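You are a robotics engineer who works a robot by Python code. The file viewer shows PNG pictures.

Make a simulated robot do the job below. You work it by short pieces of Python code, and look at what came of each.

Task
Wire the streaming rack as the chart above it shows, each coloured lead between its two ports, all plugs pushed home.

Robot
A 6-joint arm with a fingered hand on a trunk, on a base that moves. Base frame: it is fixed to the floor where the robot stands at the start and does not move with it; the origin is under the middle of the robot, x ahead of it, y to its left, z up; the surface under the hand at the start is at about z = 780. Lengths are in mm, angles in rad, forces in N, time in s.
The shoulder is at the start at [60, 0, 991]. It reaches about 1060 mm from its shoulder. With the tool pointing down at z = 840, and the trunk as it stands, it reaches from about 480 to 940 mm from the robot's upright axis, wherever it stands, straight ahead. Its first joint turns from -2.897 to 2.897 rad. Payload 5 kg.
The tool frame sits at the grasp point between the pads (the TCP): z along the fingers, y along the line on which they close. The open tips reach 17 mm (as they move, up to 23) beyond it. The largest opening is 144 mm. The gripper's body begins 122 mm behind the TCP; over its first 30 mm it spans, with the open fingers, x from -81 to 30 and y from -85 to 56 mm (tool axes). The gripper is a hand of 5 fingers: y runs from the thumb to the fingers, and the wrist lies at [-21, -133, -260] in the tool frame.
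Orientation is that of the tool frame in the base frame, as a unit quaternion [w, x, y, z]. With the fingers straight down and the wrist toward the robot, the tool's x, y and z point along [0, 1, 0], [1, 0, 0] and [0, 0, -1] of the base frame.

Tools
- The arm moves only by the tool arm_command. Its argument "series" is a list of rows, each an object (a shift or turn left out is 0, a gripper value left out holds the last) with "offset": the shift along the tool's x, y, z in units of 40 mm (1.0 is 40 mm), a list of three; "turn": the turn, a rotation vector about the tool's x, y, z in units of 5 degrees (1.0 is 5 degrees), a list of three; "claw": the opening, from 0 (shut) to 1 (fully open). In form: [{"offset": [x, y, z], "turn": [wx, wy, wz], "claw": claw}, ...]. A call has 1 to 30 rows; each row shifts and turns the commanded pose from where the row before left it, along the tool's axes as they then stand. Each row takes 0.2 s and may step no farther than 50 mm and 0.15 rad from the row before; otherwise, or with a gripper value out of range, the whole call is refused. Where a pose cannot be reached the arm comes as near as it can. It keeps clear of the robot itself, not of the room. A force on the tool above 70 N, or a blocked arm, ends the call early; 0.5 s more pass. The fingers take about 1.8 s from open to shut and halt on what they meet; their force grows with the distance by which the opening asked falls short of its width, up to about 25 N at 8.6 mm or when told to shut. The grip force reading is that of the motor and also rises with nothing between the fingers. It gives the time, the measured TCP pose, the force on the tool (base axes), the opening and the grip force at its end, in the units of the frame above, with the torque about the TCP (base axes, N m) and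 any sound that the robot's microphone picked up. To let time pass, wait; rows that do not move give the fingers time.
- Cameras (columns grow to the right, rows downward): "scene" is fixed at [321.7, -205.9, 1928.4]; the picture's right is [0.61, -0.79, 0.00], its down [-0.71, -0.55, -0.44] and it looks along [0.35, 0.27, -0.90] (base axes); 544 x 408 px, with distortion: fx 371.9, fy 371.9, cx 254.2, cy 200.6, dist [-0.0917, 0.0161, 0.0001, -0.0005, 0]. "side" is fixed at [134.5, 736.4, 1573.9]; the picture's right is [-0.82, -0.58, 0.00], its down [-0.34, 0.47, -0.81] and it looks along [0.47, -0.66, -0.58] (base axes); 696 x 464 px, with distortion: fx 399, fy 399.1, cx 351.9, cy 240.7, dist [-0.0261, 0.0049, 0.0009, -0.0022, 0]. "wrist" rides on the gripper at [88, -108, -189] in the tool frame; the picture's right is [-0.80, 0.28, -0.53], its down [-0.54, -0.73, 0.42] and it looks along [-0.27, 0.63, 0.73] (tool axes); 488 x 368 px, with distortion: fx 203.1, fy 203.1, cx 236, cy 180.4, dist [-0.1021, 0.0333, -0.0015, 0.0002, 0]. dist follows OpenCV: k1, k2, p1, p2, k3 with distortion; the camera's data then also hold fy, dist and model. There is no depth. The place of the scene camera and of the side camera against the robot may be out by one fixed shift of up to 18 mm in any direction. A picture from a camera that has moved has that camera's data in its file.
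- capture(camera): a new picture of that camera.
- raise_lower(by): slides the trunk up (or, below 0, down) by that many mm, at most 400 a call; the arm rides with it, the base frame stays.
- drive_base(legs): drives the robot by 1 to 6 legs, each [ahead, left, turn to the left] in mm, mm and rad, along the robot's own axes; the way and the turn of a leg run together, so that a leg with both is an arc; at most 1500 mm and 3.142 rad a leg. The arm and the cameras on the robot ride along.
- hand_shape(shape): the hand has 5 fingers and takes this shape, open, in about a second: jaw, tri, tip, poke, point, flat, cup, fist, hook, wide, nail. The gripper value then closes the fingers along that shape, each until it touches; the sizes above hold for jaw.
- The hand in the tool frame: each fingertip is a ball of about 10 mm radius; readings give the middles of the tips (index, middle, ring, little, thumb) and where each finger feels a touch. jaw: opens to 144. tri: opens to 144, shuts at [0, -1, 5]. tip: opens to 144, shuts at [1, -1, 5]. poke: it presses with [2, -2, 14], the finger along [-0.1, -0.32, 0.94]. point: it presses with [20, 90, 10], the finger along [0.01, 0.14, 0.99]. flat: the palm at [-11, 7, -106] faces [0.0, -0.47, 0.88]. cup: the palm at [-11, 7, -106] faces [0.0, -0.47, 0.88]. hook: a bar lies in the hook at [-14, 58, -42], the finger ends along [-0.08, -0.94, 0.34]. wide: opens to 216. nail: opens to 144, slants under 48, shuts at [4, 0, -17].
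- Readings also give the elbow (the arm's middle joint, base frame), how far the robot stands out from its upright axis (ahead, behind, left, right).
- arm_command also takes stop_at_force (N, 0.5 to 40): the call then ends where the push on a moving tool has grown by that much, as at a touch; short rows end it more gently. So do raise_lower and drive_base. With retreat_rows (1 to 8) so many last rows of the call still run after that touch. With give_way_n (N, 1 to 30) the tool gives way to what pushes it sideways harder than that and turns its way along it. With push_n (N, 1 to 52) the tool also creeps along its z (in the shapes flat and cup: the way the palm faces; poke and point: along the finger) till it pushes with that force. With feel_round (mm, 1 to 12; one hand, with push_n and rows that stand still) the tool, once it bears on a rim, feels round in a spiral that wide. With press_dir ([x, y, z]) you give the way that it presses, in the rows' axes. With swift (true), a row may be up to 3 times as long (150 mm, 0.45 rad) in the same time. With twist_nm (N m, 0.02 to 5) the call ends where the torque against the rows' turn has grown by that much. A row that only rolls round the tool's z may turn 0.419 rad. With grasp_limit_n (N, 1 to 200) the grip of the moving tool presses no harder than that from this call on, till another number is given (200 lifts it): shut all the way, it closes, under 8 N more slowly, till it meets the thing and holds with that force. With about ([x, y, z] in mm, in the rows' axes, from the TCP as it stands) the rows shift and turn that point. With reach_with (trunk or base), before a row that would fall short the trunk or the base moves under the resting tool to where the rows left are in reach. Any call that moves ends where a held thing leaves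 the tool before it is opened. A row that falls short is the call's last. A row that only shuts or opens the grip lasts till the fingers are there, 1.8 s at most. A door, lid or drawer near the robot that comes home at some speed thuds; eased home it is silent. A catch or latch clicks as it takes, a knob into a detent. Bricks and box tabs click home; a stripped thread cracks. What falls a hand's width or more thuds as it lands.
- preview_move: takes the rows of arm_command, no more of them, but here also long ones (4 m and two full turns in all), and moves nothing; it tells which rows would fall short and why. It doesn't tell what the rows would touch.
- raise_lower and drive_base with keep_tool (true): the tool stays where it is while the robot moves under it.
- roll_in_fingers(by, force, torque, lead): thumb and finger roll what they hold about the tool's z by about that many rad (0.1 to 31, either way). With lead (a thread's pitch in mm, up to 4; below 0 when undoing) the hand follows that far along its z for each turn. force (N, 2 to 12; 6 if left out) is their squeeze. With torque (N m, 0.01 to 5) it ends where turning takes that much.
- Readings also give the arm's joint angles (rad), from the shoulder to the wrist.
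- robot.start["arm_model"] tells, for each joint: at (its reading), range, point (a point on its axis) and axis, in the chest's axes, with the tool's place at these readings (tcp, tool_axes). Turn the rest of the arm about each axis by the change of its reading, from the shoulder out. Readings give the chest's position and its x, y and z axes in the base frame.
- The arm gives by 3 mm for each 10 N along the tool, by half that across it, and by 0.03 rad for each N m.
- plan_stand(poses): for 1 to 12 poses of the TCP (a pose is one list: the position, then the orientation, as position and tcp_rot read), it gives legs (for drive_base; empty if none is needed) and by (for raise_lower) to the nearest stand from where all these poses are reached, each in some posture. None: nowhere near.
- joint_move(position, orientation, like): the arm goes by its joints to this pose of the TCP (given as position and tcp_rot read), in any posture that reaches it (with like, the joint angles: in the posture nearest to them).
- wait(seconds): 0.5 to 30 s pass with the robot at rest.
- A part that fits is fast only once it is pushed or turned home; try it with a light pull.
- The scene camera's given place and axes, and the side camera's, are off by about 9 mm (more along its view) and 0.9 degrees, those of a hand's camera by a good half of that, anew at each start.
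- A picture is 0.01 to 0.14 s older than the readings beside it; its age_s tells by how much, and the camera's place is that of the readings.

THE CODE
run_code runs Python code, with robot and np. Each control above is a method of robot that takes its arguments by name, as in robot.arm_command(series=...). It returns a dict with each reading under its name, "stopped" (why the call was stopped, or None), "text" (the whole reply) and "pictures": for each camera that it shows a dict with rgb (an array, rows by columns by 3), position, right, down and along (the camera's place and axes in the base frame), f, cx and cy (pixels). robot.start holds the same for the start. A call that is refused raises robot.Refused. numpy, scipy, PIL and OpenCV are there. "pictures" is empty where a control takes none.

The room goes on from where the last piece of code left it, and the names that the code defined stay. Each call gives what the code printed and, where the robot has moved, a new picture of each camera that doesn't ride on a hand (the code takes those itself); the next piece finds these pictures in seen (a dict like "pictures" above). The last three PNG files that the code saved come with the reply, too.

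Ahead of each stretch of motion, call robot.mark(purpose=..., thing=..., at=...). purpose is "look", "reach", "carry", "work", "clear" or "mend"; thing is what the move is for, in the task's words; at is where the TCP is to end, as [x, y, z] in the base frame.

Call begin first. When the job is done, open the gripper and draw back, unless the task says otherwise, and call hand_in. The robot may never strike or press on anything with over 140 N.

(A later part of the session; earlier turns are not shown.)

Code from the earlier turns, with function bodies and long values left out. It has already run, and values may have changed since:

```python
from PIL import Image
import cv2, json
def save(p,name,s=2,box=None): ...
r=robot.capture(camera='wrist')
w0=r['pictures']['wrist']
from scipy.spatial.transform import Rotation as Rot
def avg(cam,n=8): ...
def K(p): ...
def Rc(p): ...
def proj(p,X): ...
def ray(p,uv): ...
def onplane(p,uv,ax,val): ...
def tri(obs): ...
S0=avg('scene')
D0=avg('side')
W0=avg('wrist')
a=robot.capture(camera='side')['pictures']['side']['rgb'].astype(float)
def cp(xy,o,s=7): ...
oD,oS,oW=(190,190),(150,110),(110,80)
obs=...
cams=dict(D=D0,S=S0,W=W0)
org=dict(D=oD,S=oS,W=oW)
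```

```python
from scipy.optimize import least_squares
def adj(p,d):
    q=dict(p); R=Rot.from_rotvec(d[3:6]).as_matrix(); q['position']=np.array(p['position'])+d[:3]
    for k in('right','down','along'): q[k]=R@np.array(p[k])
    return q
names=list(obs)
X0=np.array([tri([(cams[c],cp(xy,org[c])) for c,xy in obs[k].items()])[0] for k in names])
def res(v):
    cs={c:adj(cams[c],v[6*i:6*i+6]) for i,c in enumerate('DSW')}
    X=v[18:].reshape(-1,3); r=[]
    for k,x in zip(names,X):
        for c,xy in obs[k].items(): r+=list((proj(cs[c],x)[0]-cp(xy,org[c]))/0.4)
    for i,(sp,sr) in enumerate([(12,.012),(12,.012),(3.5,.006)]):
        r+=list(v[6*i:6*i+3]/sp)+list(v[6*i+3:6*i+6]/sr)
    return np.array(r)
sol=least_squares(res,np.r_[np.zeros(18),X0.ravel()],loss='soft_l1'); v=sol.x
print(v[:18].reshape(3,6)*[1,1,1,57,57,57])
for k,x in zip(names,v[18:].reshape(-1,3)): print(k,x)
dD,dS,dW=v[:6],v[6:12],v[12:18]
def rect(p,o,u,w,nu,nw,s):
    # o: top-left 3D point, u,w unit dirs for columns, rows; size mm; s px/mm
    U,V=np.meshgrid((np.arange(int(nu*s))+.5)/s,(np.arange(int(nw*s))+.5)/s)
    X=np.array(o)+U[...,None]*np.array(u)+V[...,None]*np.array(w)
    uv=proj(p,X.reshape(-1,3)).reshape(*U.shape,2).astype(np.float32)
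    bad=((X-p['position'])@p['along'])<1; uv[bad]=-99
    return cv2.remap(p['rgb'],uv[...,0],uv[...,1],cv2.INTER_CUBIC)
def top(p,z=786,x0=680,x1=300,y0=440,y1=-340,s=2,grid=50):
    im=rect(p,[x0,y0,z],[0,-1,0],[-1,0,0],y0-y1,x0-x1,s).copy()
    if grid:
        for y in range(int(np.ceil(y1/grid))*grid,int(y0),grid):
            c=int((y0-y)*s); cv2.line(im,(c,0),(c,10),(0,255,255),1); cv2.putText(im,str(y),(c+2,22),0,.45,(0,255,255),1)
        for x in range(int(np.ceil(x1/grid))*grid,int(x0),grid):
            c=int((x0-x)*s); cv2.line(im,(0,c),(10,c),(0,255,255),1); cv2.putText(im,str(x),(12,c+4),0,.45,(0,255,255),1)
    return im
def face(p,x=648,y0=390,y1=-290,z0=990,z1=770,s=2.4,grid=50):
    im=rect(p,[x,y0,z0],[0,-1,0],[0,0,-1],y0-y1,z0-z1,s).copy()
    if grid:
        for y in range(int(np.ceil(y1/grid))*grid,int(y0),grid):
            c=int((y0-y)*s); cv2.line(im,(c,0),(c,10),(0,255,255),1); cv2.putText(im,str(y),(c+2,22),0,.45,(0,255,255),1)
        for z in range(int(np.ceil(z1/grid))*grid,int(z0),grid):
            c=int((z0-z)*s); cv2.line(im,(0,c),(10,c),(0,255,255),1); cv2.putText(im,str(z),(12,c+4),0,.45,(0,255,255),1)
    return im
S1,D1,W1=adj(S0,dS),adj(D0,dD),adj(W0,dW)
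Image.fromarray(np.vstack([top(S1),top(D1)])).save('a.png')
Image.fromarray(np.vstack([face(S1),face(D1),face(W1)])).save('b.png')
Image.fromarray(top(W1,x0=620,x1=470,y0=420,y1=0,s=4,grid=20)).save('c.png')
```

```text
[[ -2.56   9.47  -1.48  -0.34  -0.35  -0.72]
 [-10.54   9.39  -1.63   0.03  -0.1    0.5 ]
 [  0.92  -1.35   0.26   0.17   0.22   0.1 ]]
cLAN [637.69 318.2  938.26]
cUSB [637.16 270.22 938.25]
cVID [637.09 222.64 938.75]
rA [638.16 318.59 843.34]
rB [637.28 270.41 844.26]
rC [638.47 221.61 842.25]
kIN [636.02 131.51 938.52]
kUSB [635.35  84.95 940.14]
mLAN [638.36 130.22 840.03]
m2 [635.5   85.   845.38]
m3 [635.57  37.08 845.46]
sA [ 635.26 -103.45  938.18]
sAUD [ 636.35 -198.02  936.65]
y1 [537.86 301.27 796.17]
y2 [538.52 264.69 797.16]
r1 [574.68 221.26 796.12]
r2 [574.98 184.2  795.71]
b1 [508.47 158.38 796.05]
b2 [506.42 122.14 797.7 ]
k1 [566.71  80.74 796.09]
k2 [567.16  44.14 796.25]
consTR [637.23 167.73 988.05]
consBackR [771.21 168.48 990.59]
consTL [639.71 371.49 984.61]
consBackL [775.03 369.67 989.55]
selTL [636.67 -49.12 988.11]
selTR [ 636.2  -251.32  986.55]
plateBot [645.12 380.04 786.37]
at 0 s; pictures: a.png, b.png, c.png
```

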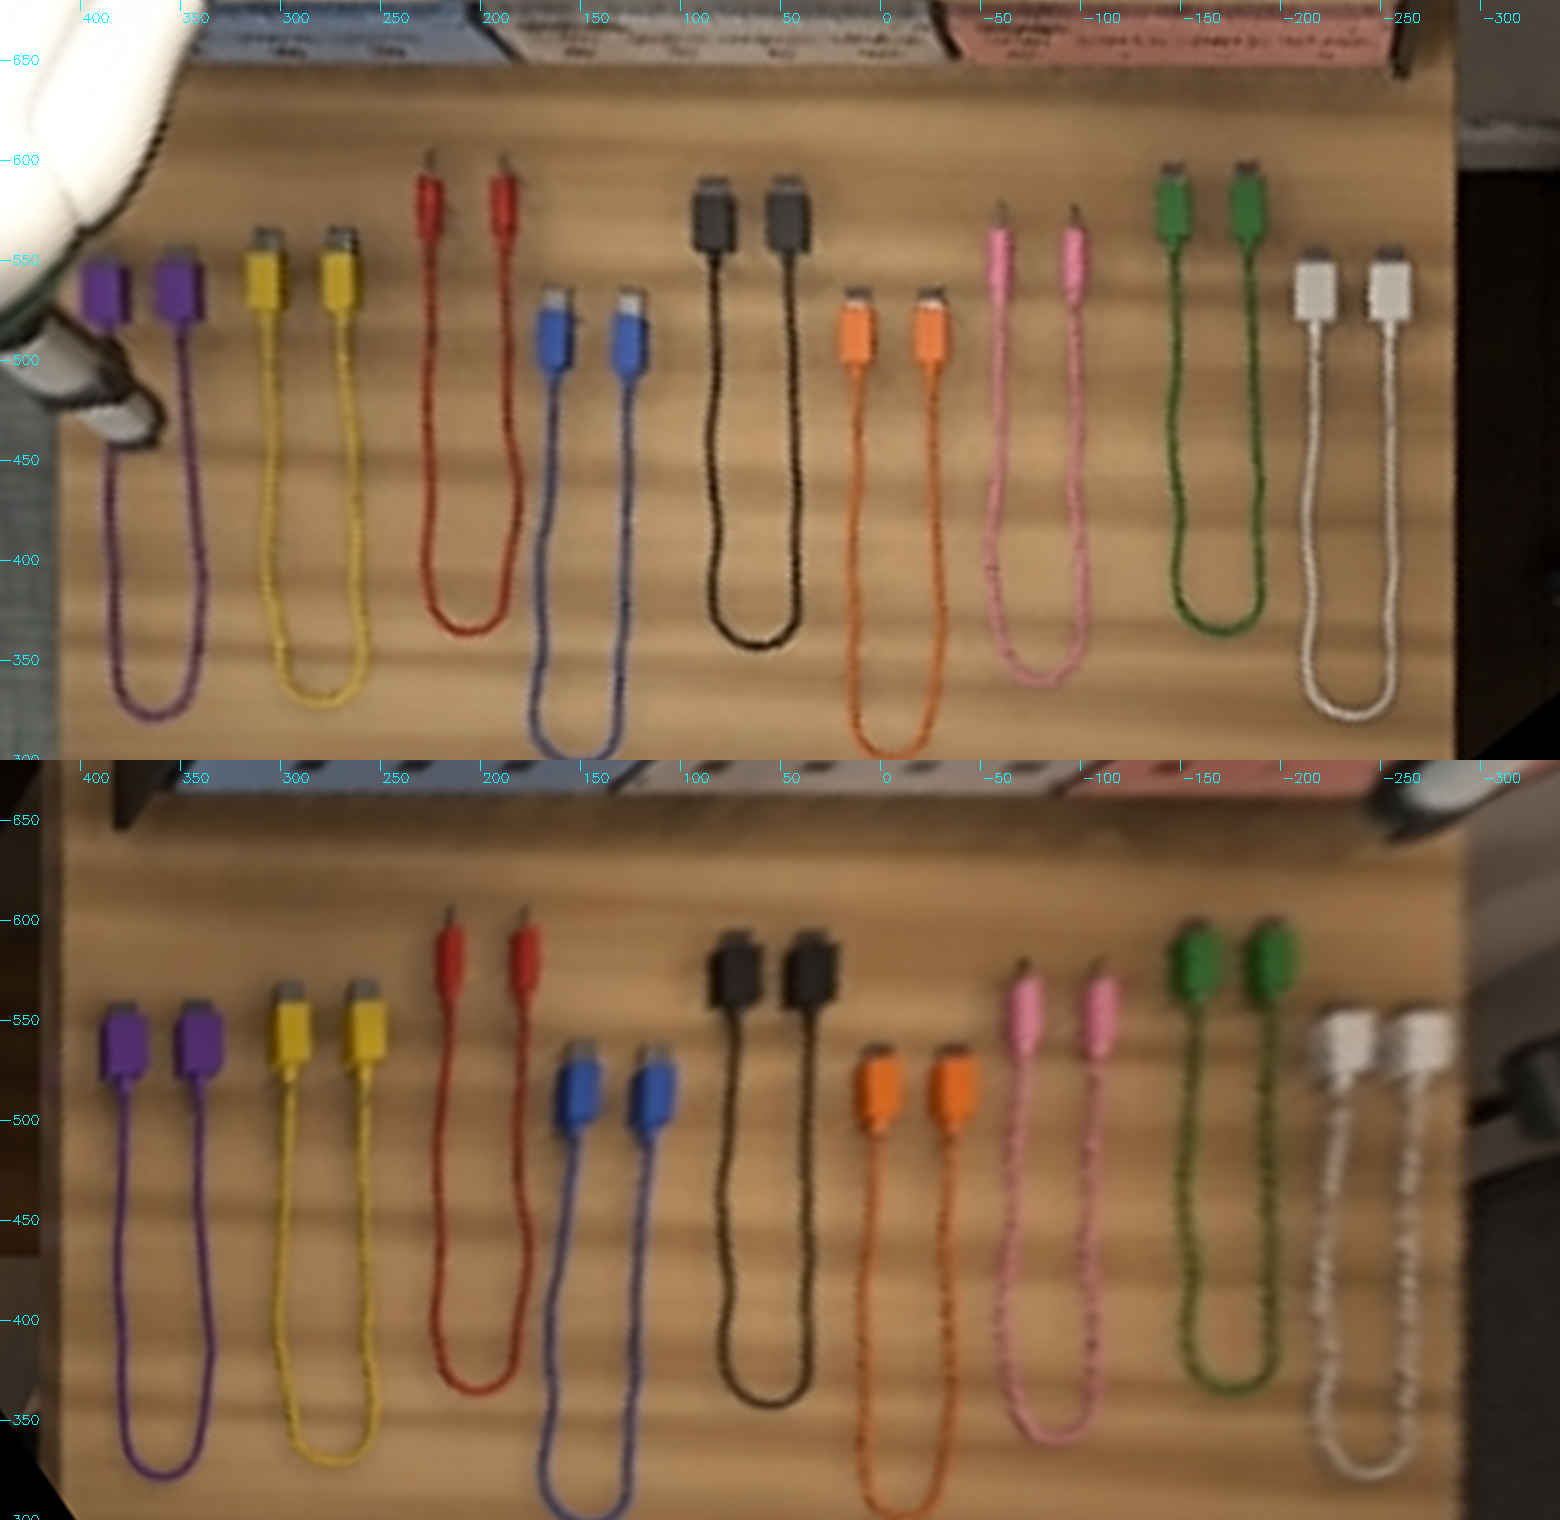

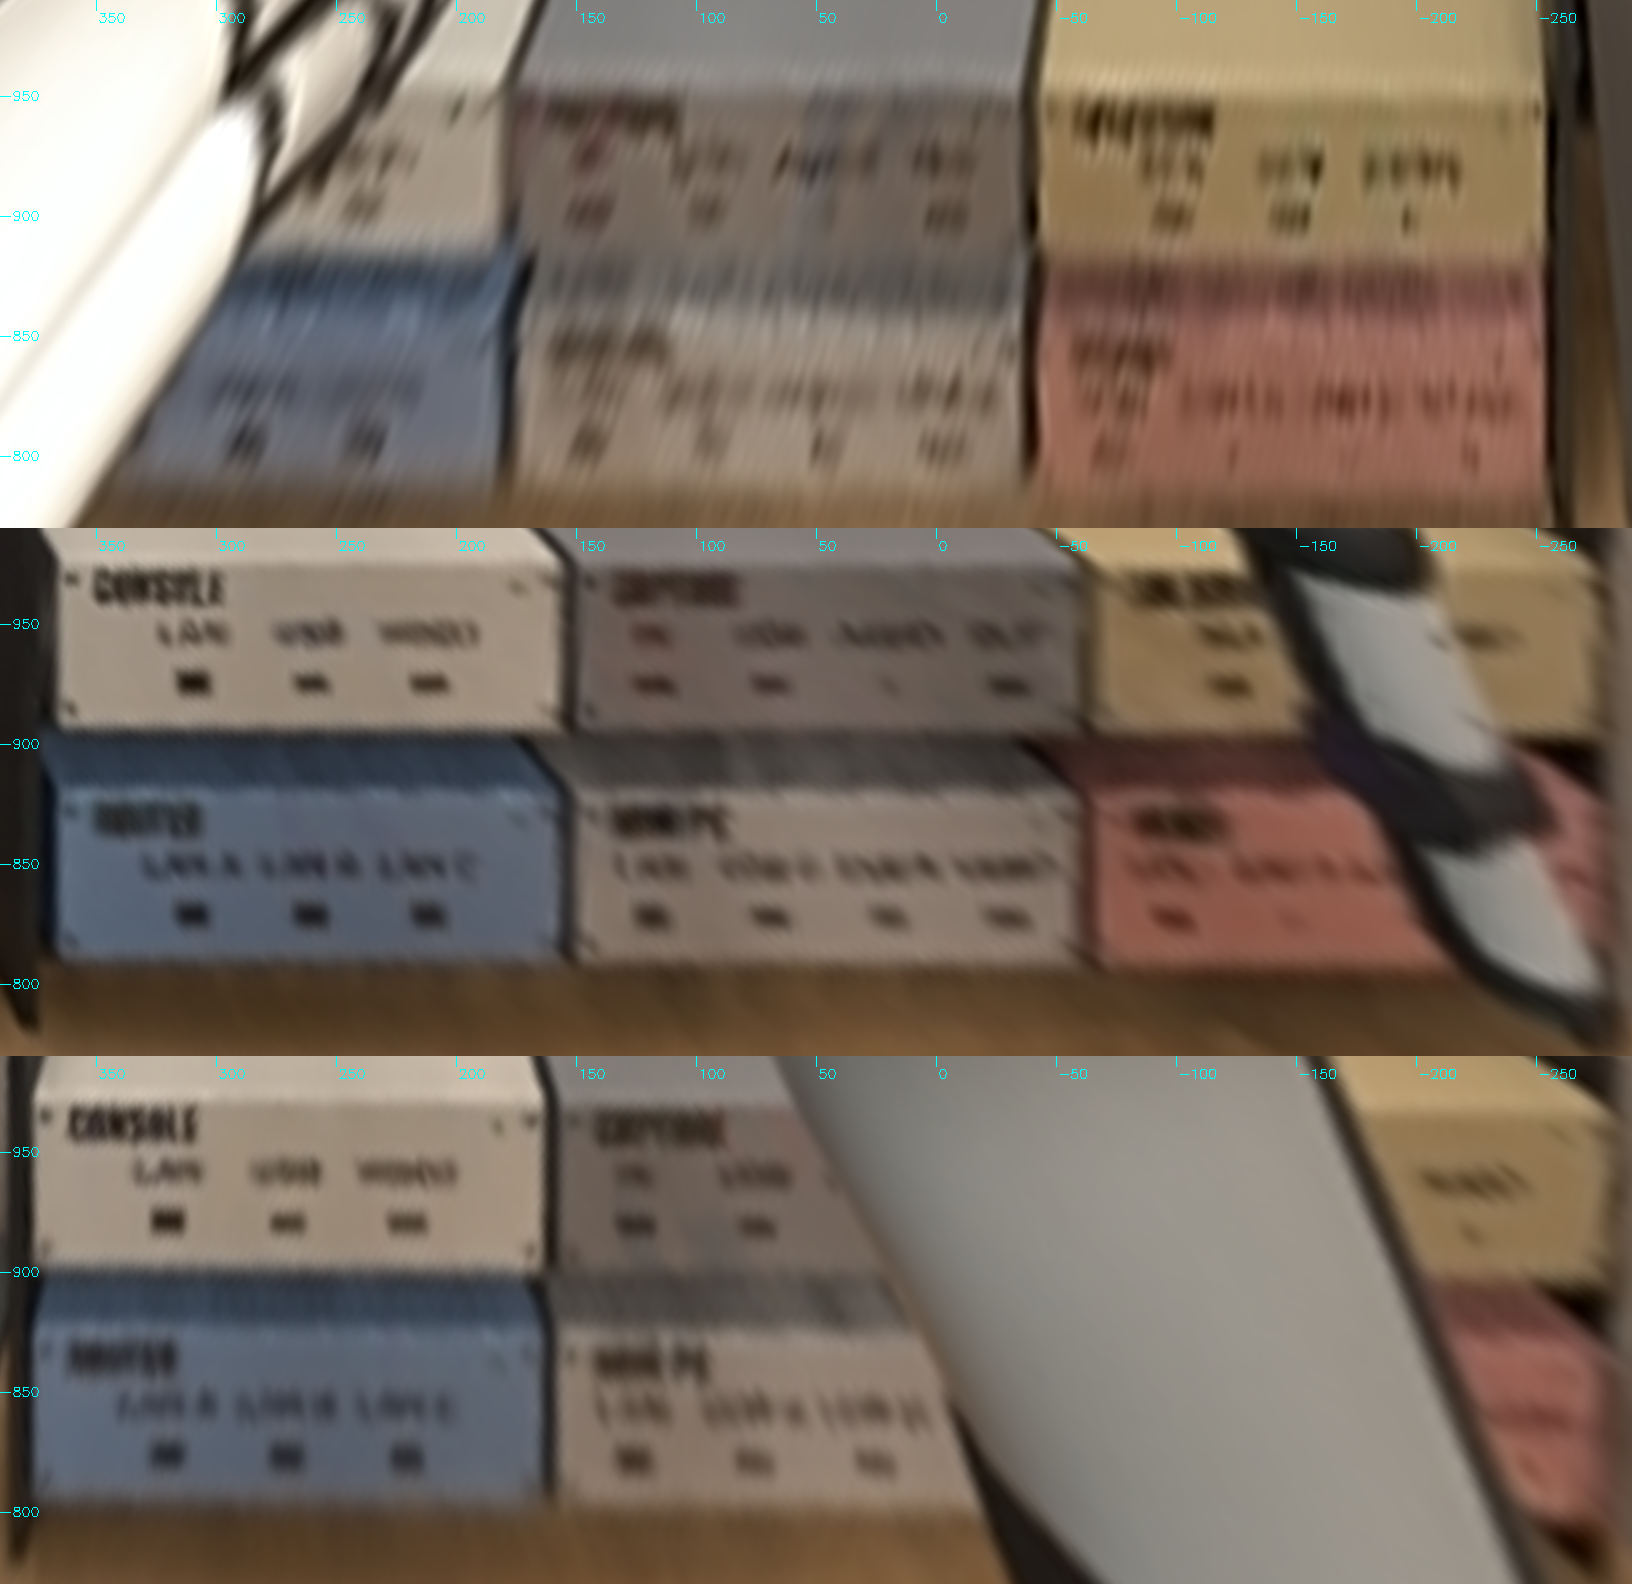

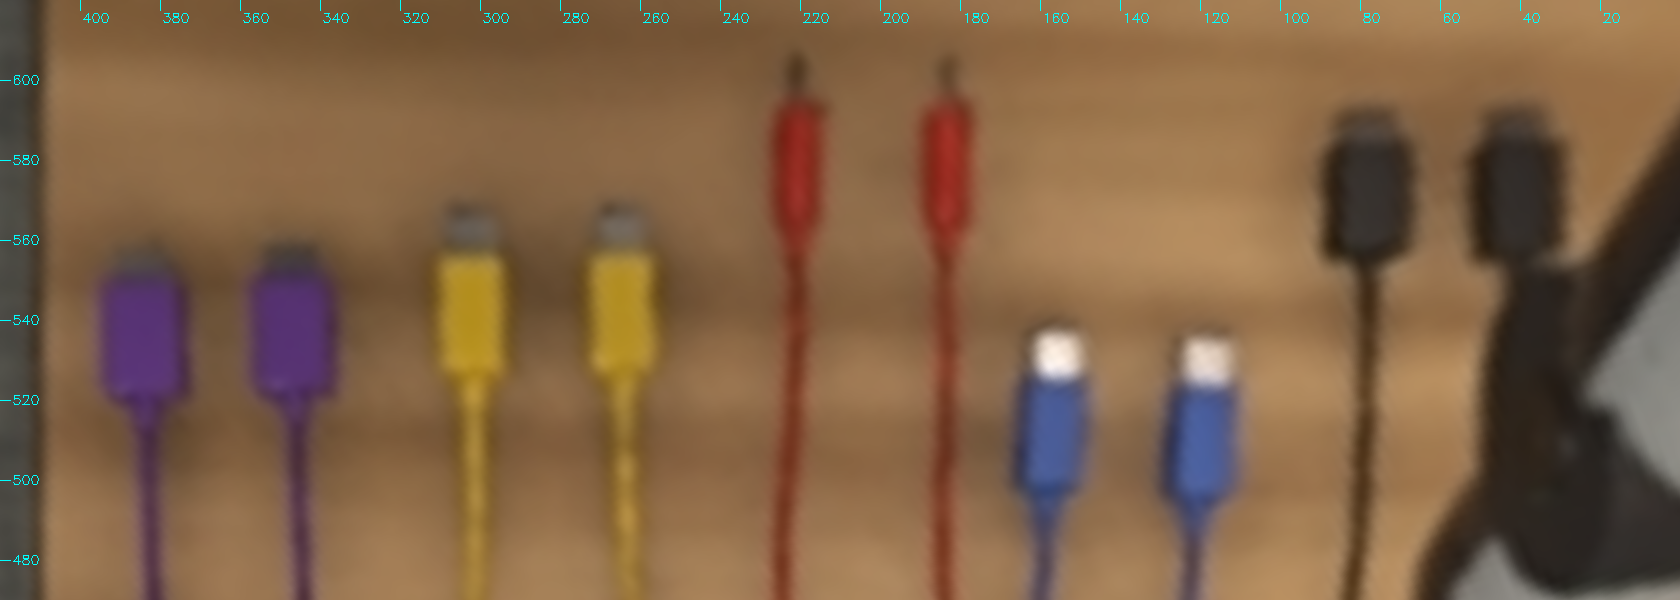

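```python
AM=robot.start['arm_model']
def fk(q,chest=np.array([0.4,1.2,991.8]),pts=False):
    R=np.eye(3);t=np.zeros(3);P=[]
    for i in range(7):
        a=np.array(AM['axis'][i]); p=np.array(AM['point'][i]); P.append(R@p+t+chest)
        if np.linalg.norm(a)<.1: continue
        Ri=Rot.from_rotvec(a/np.linalg.norm(a)*(q[i]-AM['at'][i])).as_matrix()
        t=R@(p-Ri@p)+t; R=R@Ri
    o=(R@np.array(AM['tcp'])+t+chest, R@np.array(AM['tool_axes']).T)
    return o+(np.array(P),) if pts else o
def ik(p,Rt,q0,chest=np.array([0.4,1.2,991.8])):
    idx=[0,1,3,4,5,6]; rg=np.array(AM['range'])[idx]
    def f(v):
        q=np.zeros(7);q[idx]=v; a,b=fk(q,chest); return np.r_[a-p,200*Rot.from_matrix(b@Rt.T).as_rotvec()]
    s=least_squares(f,np.clip(np.array(q0)[idx],rg[:,0]+1e-3,rg[:,1]-1e-3),bounds=(rg[:,0],rg[:,1])); q=np.zeros(7);q[idx]=s.x
    return q,np.linalg.norm(s.fun)
def ori(tilt,yaw=0,roll=0):
    # plug frame (x nose, z up) yawed/rolled; tool tilted forward by tilt; thumb on the left
    t=np.radians(tilt); R=np.array([[np.cos(t),0,np.sin(t)],[0,-1,0],[np.sin(t),0,-np.cos(t)]]).T
    return Rot.from_euler('z',yaw,degrees=True).as_matrix()@Rot.from_euler('x',roll,degrees=True).as_matrix()@R
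def quat(R): q=Rot.from_matrix(R).as_quat(); return [q[3],q[0],q[1],q[2]]
def mat(q): return Rot.from_quat([q[1],q[2],q[3],q[0]]).as_matrix()
print(ori(30))
from scipy.spatial.transform import Slerp
R0=mat(robot.start['tcp_rot']); p0=np.array(robot.start['position'])
for tilt in (20,35):
    q=np.array(AM['at']); Rt=ori(tilt); sl=Slerp([0,1],Rot.from_matrix([R0,Rt]))
    for s in np.linspace(0,1,8): q,e=ik(p0+(np.array([540,265,790])-p0)*s,sl(s).as_matrix(),q)
    print('tilt',tilt)
    for P in [(535,385,790),(540,265,790),(510,121,790),(510,-27,790),(500,-130,790),(535,-257,790),(620,-199,930),(620,-175,835),(620,0,835),(620,318,835),(620,318,930)]:
        q,e=ik(np.array(P),Rt,q); print(P,q,round(e,1),fk(q,pts=True)[2][[3,5]].ravel().round())
# lamp bar
print(tri([(D1,cp((690,65),(0,0),2.5)),(S1,cp((315,135),(0,0),3))]),tri([(D1,cp((1100,10),(0,0),2.5)),(S1,cp((1095,645),(0,0),3))]))
```

```text
[[ 0.87  0.    0.5 ]
 [ 0.   -1.    0.  ]
 [ 0.5   0.   -0.87]]
tilt 20
(535, 385, 790) [-0.96  0.76  0.    1.4  -1.14  1.72  2.35] 0.0 [ 217.  222. 1223.  426.  518. 1027.]
(540, 265, 790) [-0.82  0.54  0.    1.77 -1.13  1.48  2.46] 0.0 [ 207.  158. 1276.  431.  398. 1027.]
(510, 121, 790) [-0.64  0.28  0.    2.18 -1.18  1.24  2.56] 0.0 [ 169.   82. 1321.  401.  254. 1027.]
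(510, -27, 790) [-0.3   0.13  0.    2.39 -1.32  1.    2.54] 0.0 [ 142.   26. 1338.  401.  106. 1027.]
(500, -130, 790) [-0.01  0.07  0.    2.46 -1.45  0.81  2.52] 0.0 [ 125.    1. 1342.  391.    3. 1027.]
(535, -257, 790) [ 0.33  0.2   0.    2.3  -1.54  0.6   2.42] 0.0 [ 162.  -35. 1331.  426. -124. 1027.]
(620, -199, 930) [ 0.15  0.12  0.    1.98 -1.12  0.95  1.83] 0.0 [ 140.  -12. 1339.  511.  -66. 1167.]
(620, -175, 835) [ 0.09  0.26  0.    2.07 -1.28  0.84  2.17] 0.0 [ 187.  -12. 1325.  511.  -42. 1072.]
(620, 0, 835) [-0.29  0.3   0.    2.01 -1.23  1.13  2.27] 0.0 [ 195.   40. 1319.  511.  133. 1072.]
(620, 318, 835) [-0.79  0.71  0.    1.37 -1.19  1.69  2.19] 0.0 [ 244.  184. 1236.  511.  451. 1072.]
(620, 318, 930) [-0.79  0.61  0.    1.28 -1.27  1.89  1.98] 0.0 [ 227.  167. 1259.  511.  451. 1167.]
tilt 35
(535, 385, 790) [-1.03  0.73  0.    1.55 -1.29  1.62  2.71] 0.0 [ 196.  229. 1229.  368.  518.  991.]
(540, 265, 790) [-0.9   0.53  0.    1.91 -1.31  1.4   2.86] 0.0 [ 191.  166. 1279.  373.  398.  991.]
(510, 121, 790) [-0.73  0.28  0.    2.31 -1.41  1.19  3.  ] 2.1 [ 160.   90. 1322.  346.  255.  993.]
(510, -27, 790) [-0.35  0.11  0.    2.52 -1.61  0.96  3.  ] 9.0 [ 132.   27. 1340.  353.  107. 1001.]
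(500, -130, 790) [-0.02  0.07  0.    2.57 -1.78  0.78  3.  ] 15.5 [ 122.    2. 1343.  357.    7. 1004.]
(535, -257, 790) [ 0.36  0.17  0.    2.41 -1.99  0.53  3.  ] 16.1 [ 151.  -34. 1335.  388. -123. 1009.]
(620, -199, 930) [ 0.17  0.02  0.    2.19 -1.39  0.68  2.38] 0.0 [ 106.   -8. 1345.  453.  -66. 1131.]
(620, -175, 835) [ 0.11  0.2   0.    2.27 -1.74  0.68  2.85] 0.0 [ 167.  -11. 1331.  453.  -42. 1036.]
(620, 0, 835) [-0.33  0.24  0.    2.21 -1.52  1.    2.8 ] 0.0 [ 176.   39. 1326.  453.  133. 1036.]
(620, 318, 835) [-0.85  0.65  0.    1.56 -1.33  1.55  2.59] 0.0 [ 222.  186. 1250.  453.  451. 1036.]
(620, 318, 930) [-0.85  0.53  0.    1.5  -1.37  1.7   2.39] 0.0 [ 200.  161. 1277.  453.  451. 1131.]
(array([ 550.96,  312.62, 1502.86]), [array([1.8, 2.1]), array([-0.2, -2.1])]) (array([ 544.34, -188.56, 1503.5 ]), [array([-0.6, -0.3]), array([-0.3,  1.1])])
at 0 s; pictures: none, as the robot has not moved
```

```python
import time
ST={'r':robot.start}
def rep(r,extra=True):
    ST['r']=r
    R=mat(r['tcp_rot'])
    print('t',r['time'],'p',r['position'],'F',r['contact_force'],'T',r['torque'],'open',r['opening'],'grip',r['grasp_force'],'stop',r['stopped'])
    known=('time','position','tcp_rot','contact_force','torque','opening','grasp_force','shape','fingertips','joint angles','elbow','trunk travel','robot x','stands out','chest')
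    for l in r['text'].split('\n'):
        if not l.startswith(known): print('  >',l)
    return r
robot.mark(purpose='reach',thing='orange lead, first plug',at=[512,10,790])
r=rep(robot.hand_shape(shape='nail')); print(r['text'])
W=avg('wrist',4); save(W,'w.png',3)
D=avg('side',4); save(D,'a.png',6,(290,110,450,260))
```

```text
t 0.9 p [503.4, 191.9, 1142.0] F [-0.5, 0.0, 0.2] T [-0.03, 0.03, 0.01] open 140.0 grip 0.0 stop None
time: 0.9
position: [503.4, 191.9, 1142.0]
tcp_rot: [0.0, 0.707, 0.707, -0.001]
contact_force: [-0.5, 0.0, 0.2]
torque: [-0.03, 0.03, 0.01]
opening: 140.0
grasp_force: 0.0
shape: nail
fingertips: [[-0.1, 76.2, 6.0], [-12.6, -4.5, -60.4], [-35.6, -9.9, -76.3], [-51.6, -13.2, -80.5], [-0.4, -83.5, 2.8]]
joint angles: [-0.501, -0.265, 0.0, 1.785, -0.684, 1.25, 0.236]
elbow: [9.5, -25.2, 1342.4]
trunk travel left (down, up): [-400.0, 190.0]
robot x, y, heading: [1.4, 0.7, -0.003]
stands out: [592.0, 319.0, 319.0, 319.0]
chest position: [0.4, 1.2, 991.8]
chest axes: [[1.0, 0.0, -0.0003], [0.0, 1.0, -0.0007], [0.0003, 0.0007, 1.0]]
at 1 s; pictures: scene, side, w.png, a.png
```

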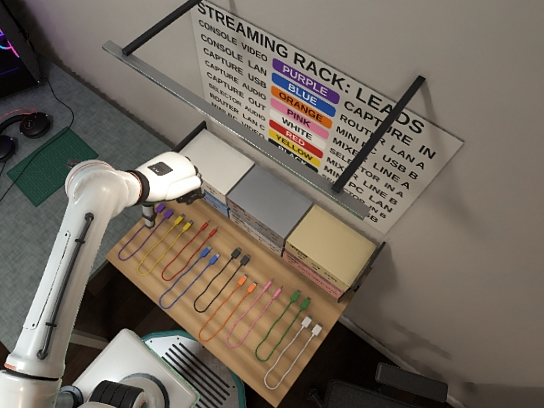

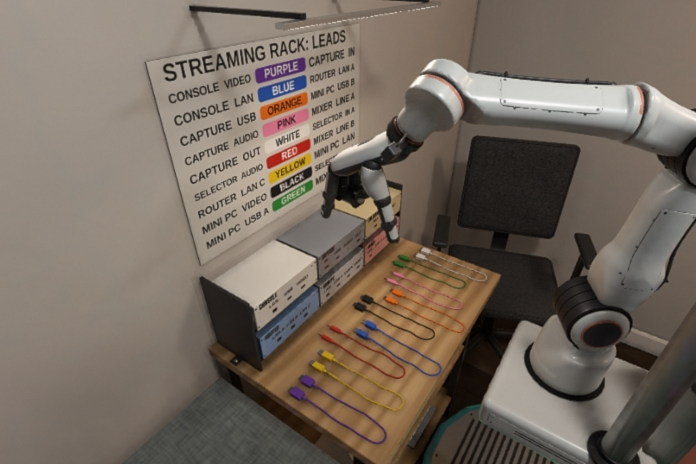

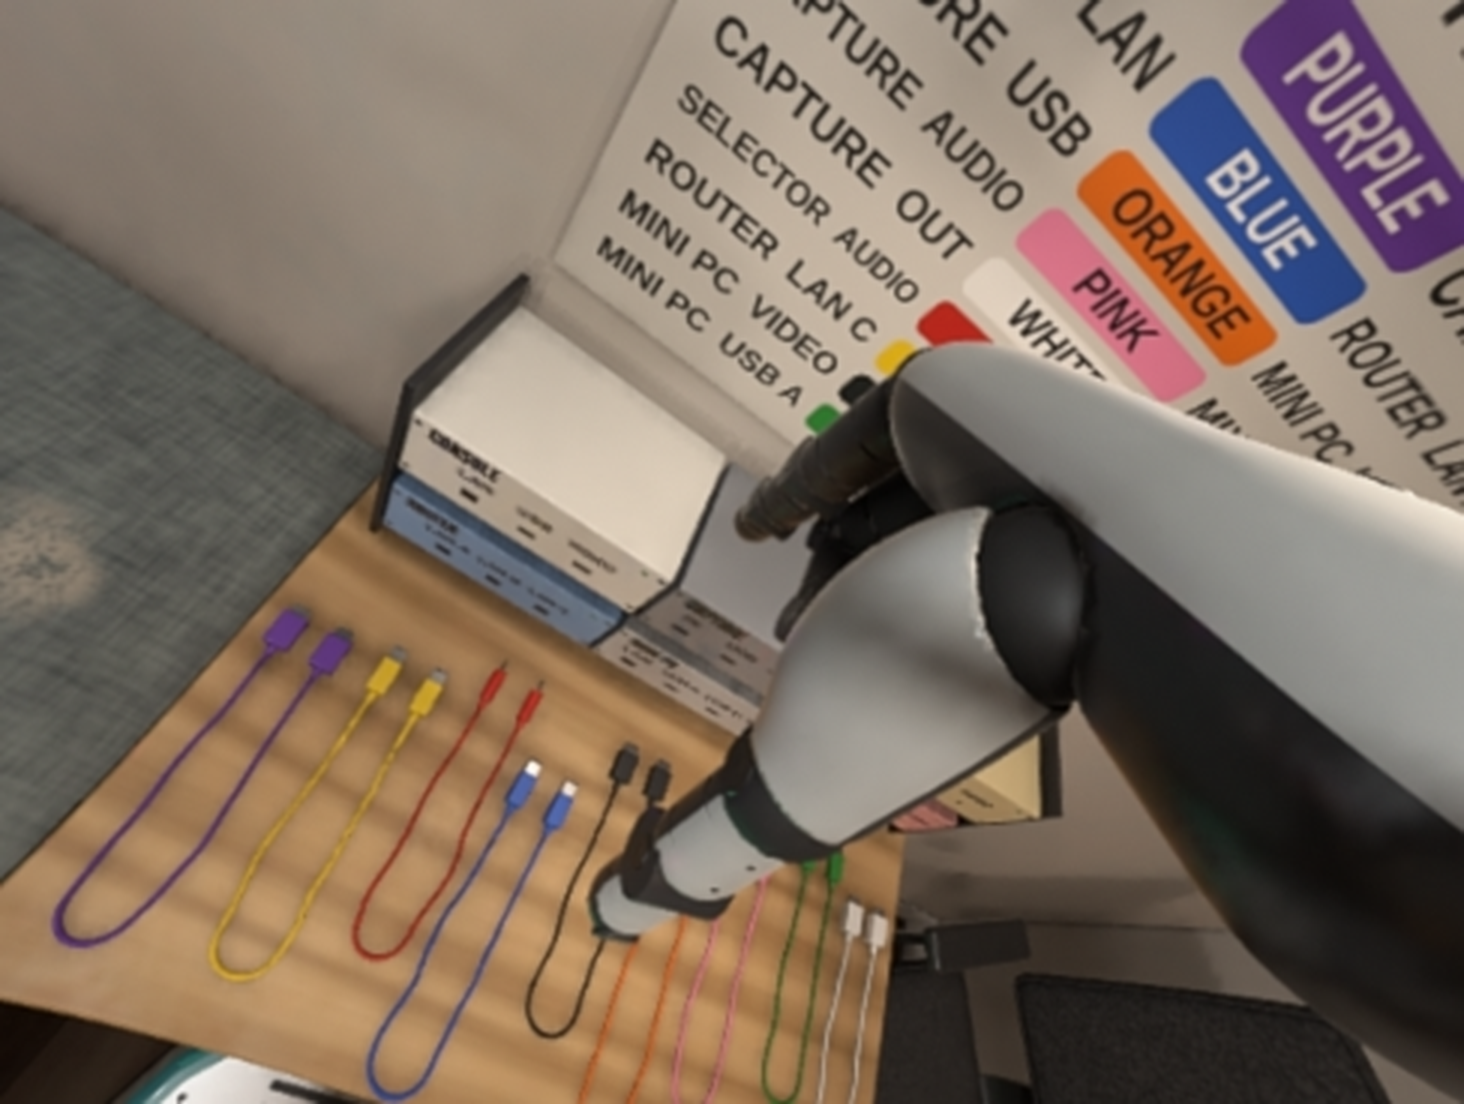

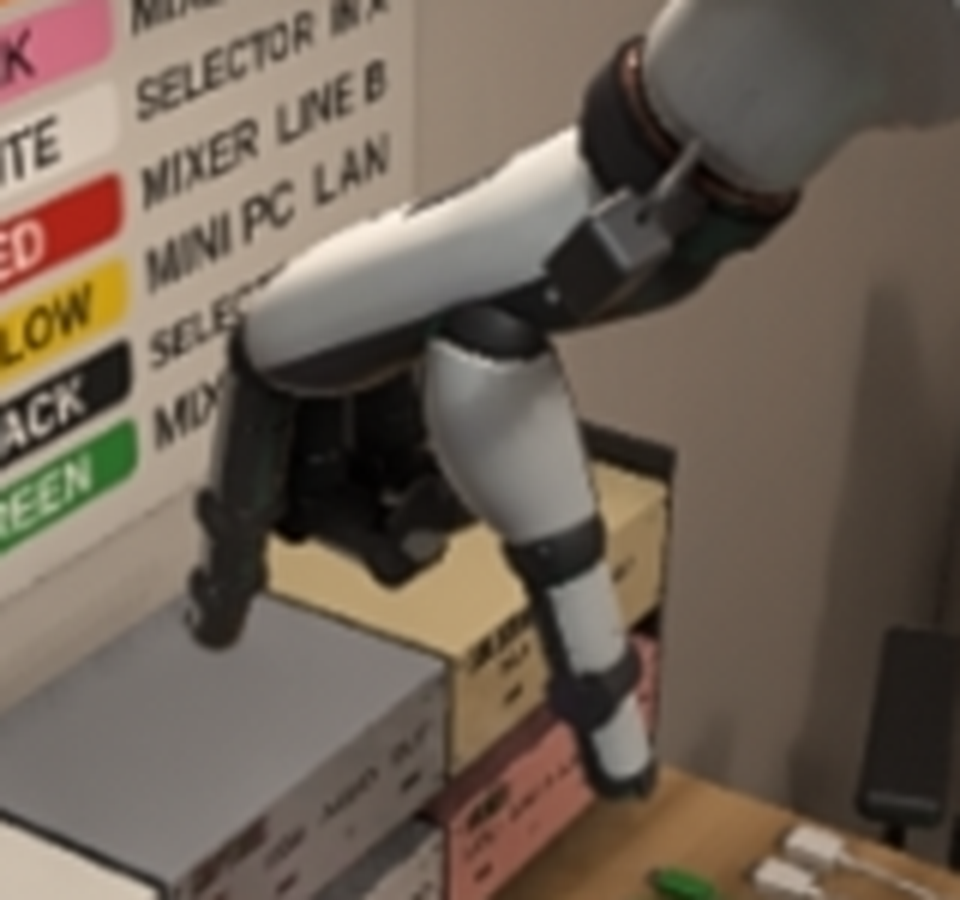

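```python
from scipy.interpolate import CubicSpline, PchipInterpolator
def cur():
    r=ST['r']; return np.array(r['position'],float),mat(r['tcp_rot'])
CMD={'p':np.array(robot.start['position'],float),'R':mat(robot.start['tcp_rot']),'c':1.0}
def torows(poses,p,R):
    rows=[]
    for (pn,Rn,c) in poses:
        row={'offset':[float(x) for x in R.T@(pn-p)/40],'turn':[float(x) for x in np.degrees(Rot.from_matrix(R.T@Rn).as_rotvec())/5]}
        if c is not None: row['claw']=float(c)
        rows.append(row); p,R=pn,Rn
    return rows
def path(wps,R1=None,claw=None,v=36,w=0.12,nmin=2,rs=(0,1),cs=(0,0.7),p0=None,R0=None):
    p0=CMD['p'] if p0 is None else p0; R0=CMD['R'] if R0 is None else R0
    R1=R0 if R1 is None else R1
    P=np.array([p0]+[np.array(x,float) for x in wps]); d=np.r_[0,np.cumsum(np.maximum(np.linalg.norm(np.diff(P,axis=0),axis=1),1e-3))]
    f=PchipInterpolator(d/d[-1],P); uu=np.linspace(0,1,400); Q=f(uu); L=np.r_[0,np.cumsum(np.linalg.norm(np.diff(Q,axis=0),axis=1)+1e-9)]
    rv=Rot.from_matrix(R0.T@R1).as_rotvec(); ang=np.linalg.norm(rv)
    n=max(nmin,int(np.ceil(1.25*max(L[-1]/v,ang/w/(rs[1]-rs[0])))))
    t=np.arange(1,n+1)/n; a=0.2
    s=np.where(t<a,t*t/(2*a*(1-a)),np.where(t>1-a,1-(1-t)**2/(2*a*(1-a)),(t-a/2)/(1-a)))
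    out=[]
    for ti,si in zip(t,s):
        pn=f(np.interp(si*L[-1],L,uu)); k=np.clip((si-rs[0])/(rs[1]-rs[0]),0,1)
        c=None if claw is None else CMD['c']+(claw-CMD['c'])*np.clip((ti-cs[0])/(cs[1]-cs[0]),0,1)
        out.append((pn,R0@Rot.from_rotvec(rv*k).as_matrix(),c))
    return out
def run(poses,**kw):
    rows=torows(poses,CMD['p'],CMD['R'])
    r=rep(robot.arm_command(series=rows,**kw))
    CMD['p'],CMD['R']=poses[-1][0].copy(),poses[-1][1].copy()
    for x in poses:
        if x[2] is not None: CMD['c']=x[2]
    p,R=cur()
    print('   meas-cmd',p-CMD['p'],'deg',np.degrees(Rot.from_matrix(R@CMD['R'].T).as_rotvec()),'tips',r['fingertips'][0],r['fingertips'][4])
    return r
def sync(): CMD['p'],CMD['R']=cur()
def prev(poses): print(robot.preview_move(series=torows(poses,CMD['p'],CMD['R']))['text'])
VIEWS=[]
def look(n=4):
    p=avg('wrist',n); p['tcp'],p['R']=cur(); p['tips']=np.array(ST['r']['fingertips']); VIEWS.append(p); print('view',len(VIEWS)-1); return p
W0['tcp'],W0['R']=np.array(robot.start['position']),mat(robot.start['tcp_rot']); VIEWS.append(W0)
TILT=25
ps=path([(480,35,930)],ori(TILT),claw=28/140,cs=(0,0.8))
print(len(ps)); prev(ps)
r=run(ps); print(r['text'])
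W=look(); save(W,'w.png',3)
```

```text
17
every row is in reach
fingertips at the last pose, as now bent (base frame): [[482.0, -42.0, 925.0], [442.0, 38.0, 980.0], [415.0, 44.0, 984.0], [398.0, 46.0, 981.0], [481.0, 117.0, 927.0]]
t 4.8 p [479.5, 34.6, 930.7] F [0.2, 0.1, -0.8] T [-0.02, -0.01, 0.0] open 27.2 grip 0.1 stop None
  > joints allow a turn about the tool's z of: [2.094, -0.524]
   meas-cmd [-0.5 -0.4  0.7] deg [ 0.02 -0.07 -0.11] tips [3.2, 24.1, -16.2] [3.8, -25.2, -17.7]
time: 4.8
position: [479.5, 34.6, 930.7]
tcp_rot: [0.0, 0.976, -0.001, 0.217]
contact_force: [0.2, 0.1, -0.8]
torque: [-0.02, -0.01, 0.0]
opening: 27.2
grasp_force: 0.1
shape: nail
fingertips: [[3.2, 24.1, -16.2], [-11.5, -6.6, -68.2], [-35.5, -9.7, -78.6], [-52.3, -11.7, -88.9], [3.8, -25.2, -17.7]]
joint angles: [-0.52, -0.201, 0.0, 2.34, -1.236, 1.389, 2.257]
elbow: [30.7, -13.9, 1345.8]
joints allow a turn about the tool's z of: [2.094, -0.524]
trunk travel left (down, up): [-400.0, 190.0]
robot x, y, heading: [1.4, 0.7, -0.003]
stands out: [492.0, 319.0, 319.0, 319.0]
chest position: [0.4, 1.1, 991.8]
chest axes: [[1.0, 0.0, -0.0003], [0.0, 1.0, -0.0007], [0.0003, 0.0007, 1.0]]
view 1
at 5 s; pictures: scene, side, w.png
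```

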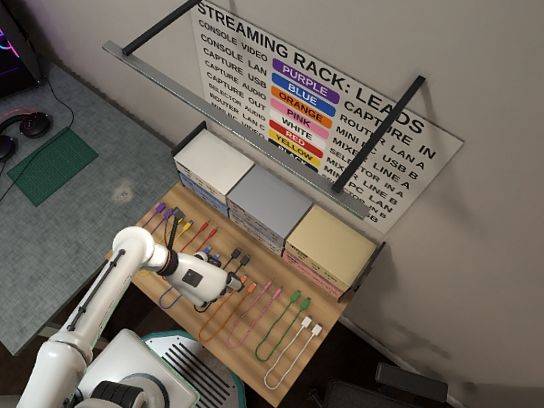

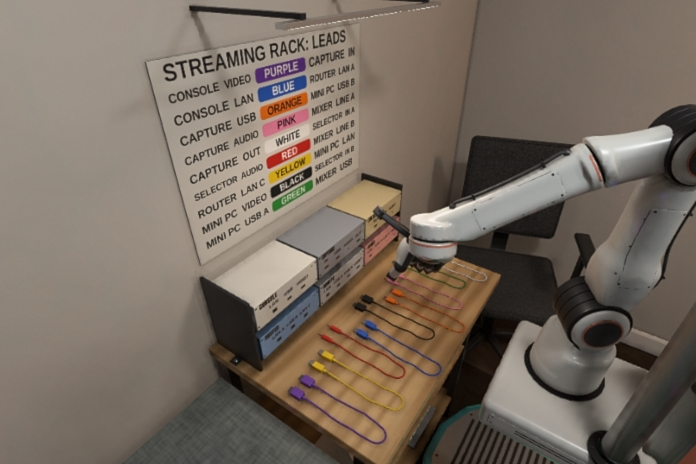

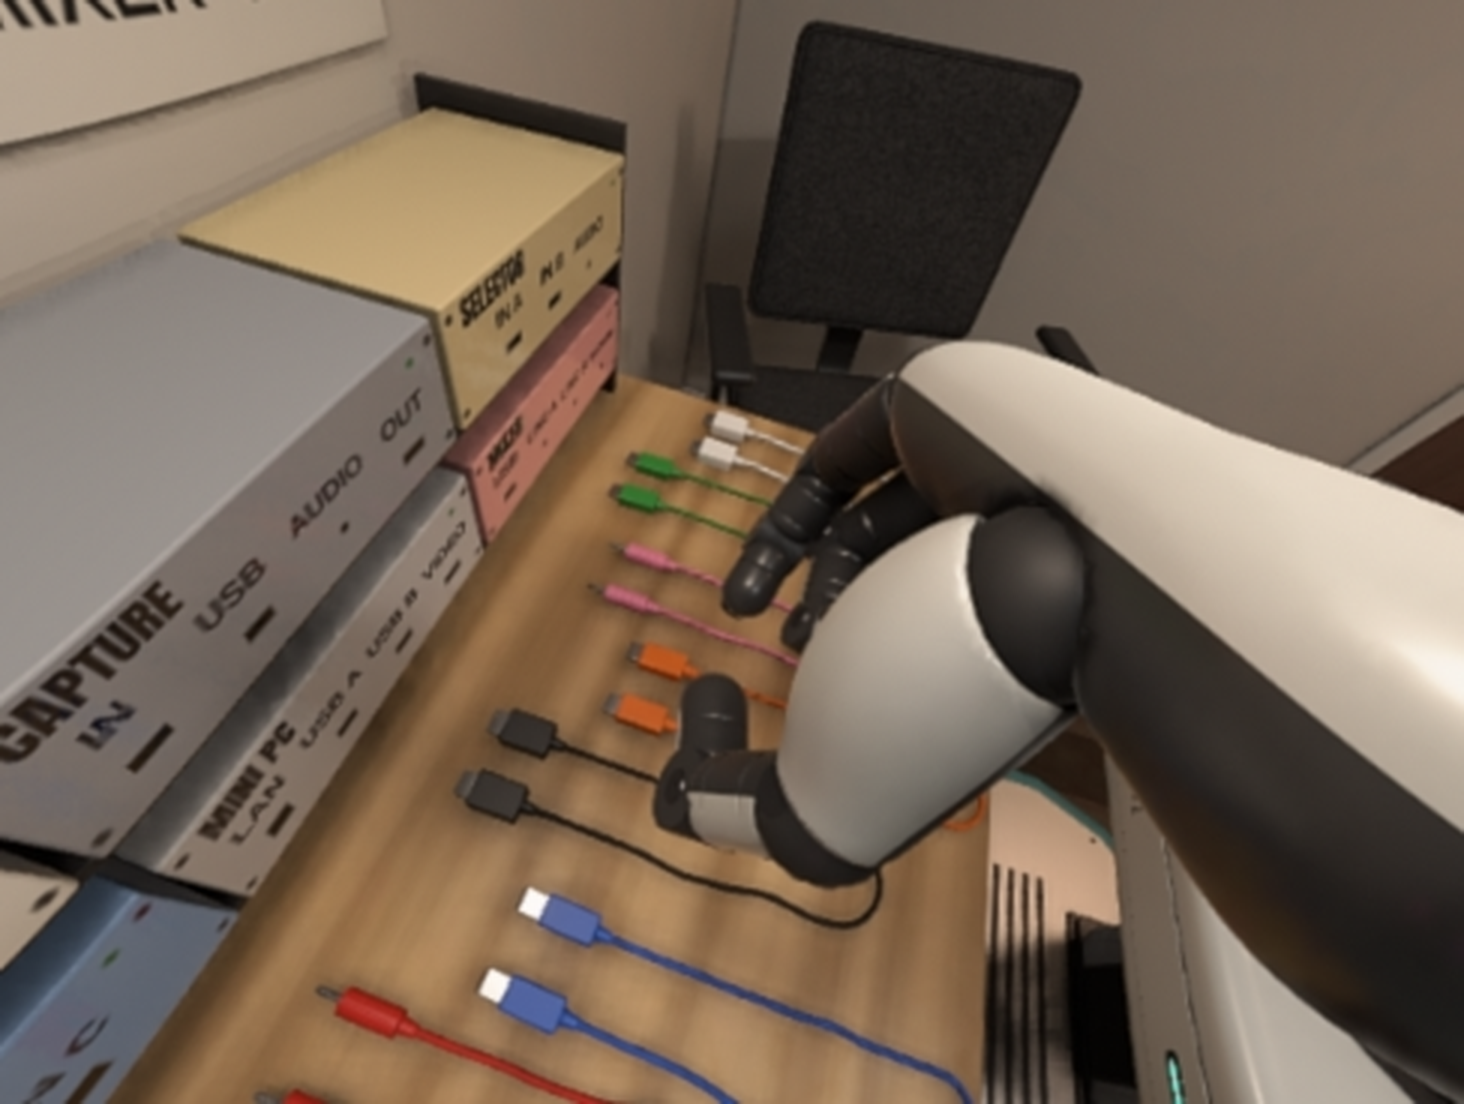

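```python
PORT={'cLAN':(318,1,'lan'),'cUSB':(270,1,'usb'),'cVID':(222,1,'hdmi'),'kIN':(132,1,'hdmi'),'kUSB':(84,1,'usb'),'kAUD':(36,1,'aud'),'kOUT':(-12,1,'hdmi'),
'sA':(-103,1,'hdmi'),'sB':(-151,1,'hdmi'),'sAUD':(-199,1,'aud'),
'rA':(318,0,'lan'),'rB':(270,0,'lan'),'rC':(222,0,'lan'),'mLAN':(132,0,'lan'),'mUA':(84,0,'usb'),'mUB':(36,0,'usb'),'mVID':(-12,0,'hdmi'),
'xUSB':(-79,0,'usb'),'xA':(-127,0,'aud'),'xB':(-175,0,'aud'),'xC':(-223,0,'aud')}
def wadj(p,d):
    q=dict(p); C=Rc(p).T; C2=C@Rot.from_rotvec(d[3:6]).as_matrix(); q['position']=np.array(p['position'])+C@d[:3]
    q['right'],q['down'],q['along']=C2.T; return q
S2=avg('scene');D2=avg('side')
V1=VIEWS[1]
Image.fromarray(np.vstack([face(adj(S2,dS),x=637),face(adj(D2,dD),x=637),face(V1,x=642)])).save('b.png')
save(V1,'a.png',7,(0,40,260,330))
save(D2,'c.png',8,(250,80,410,270))
```

```text
at 5 s; pictures: b.png, c.png
```

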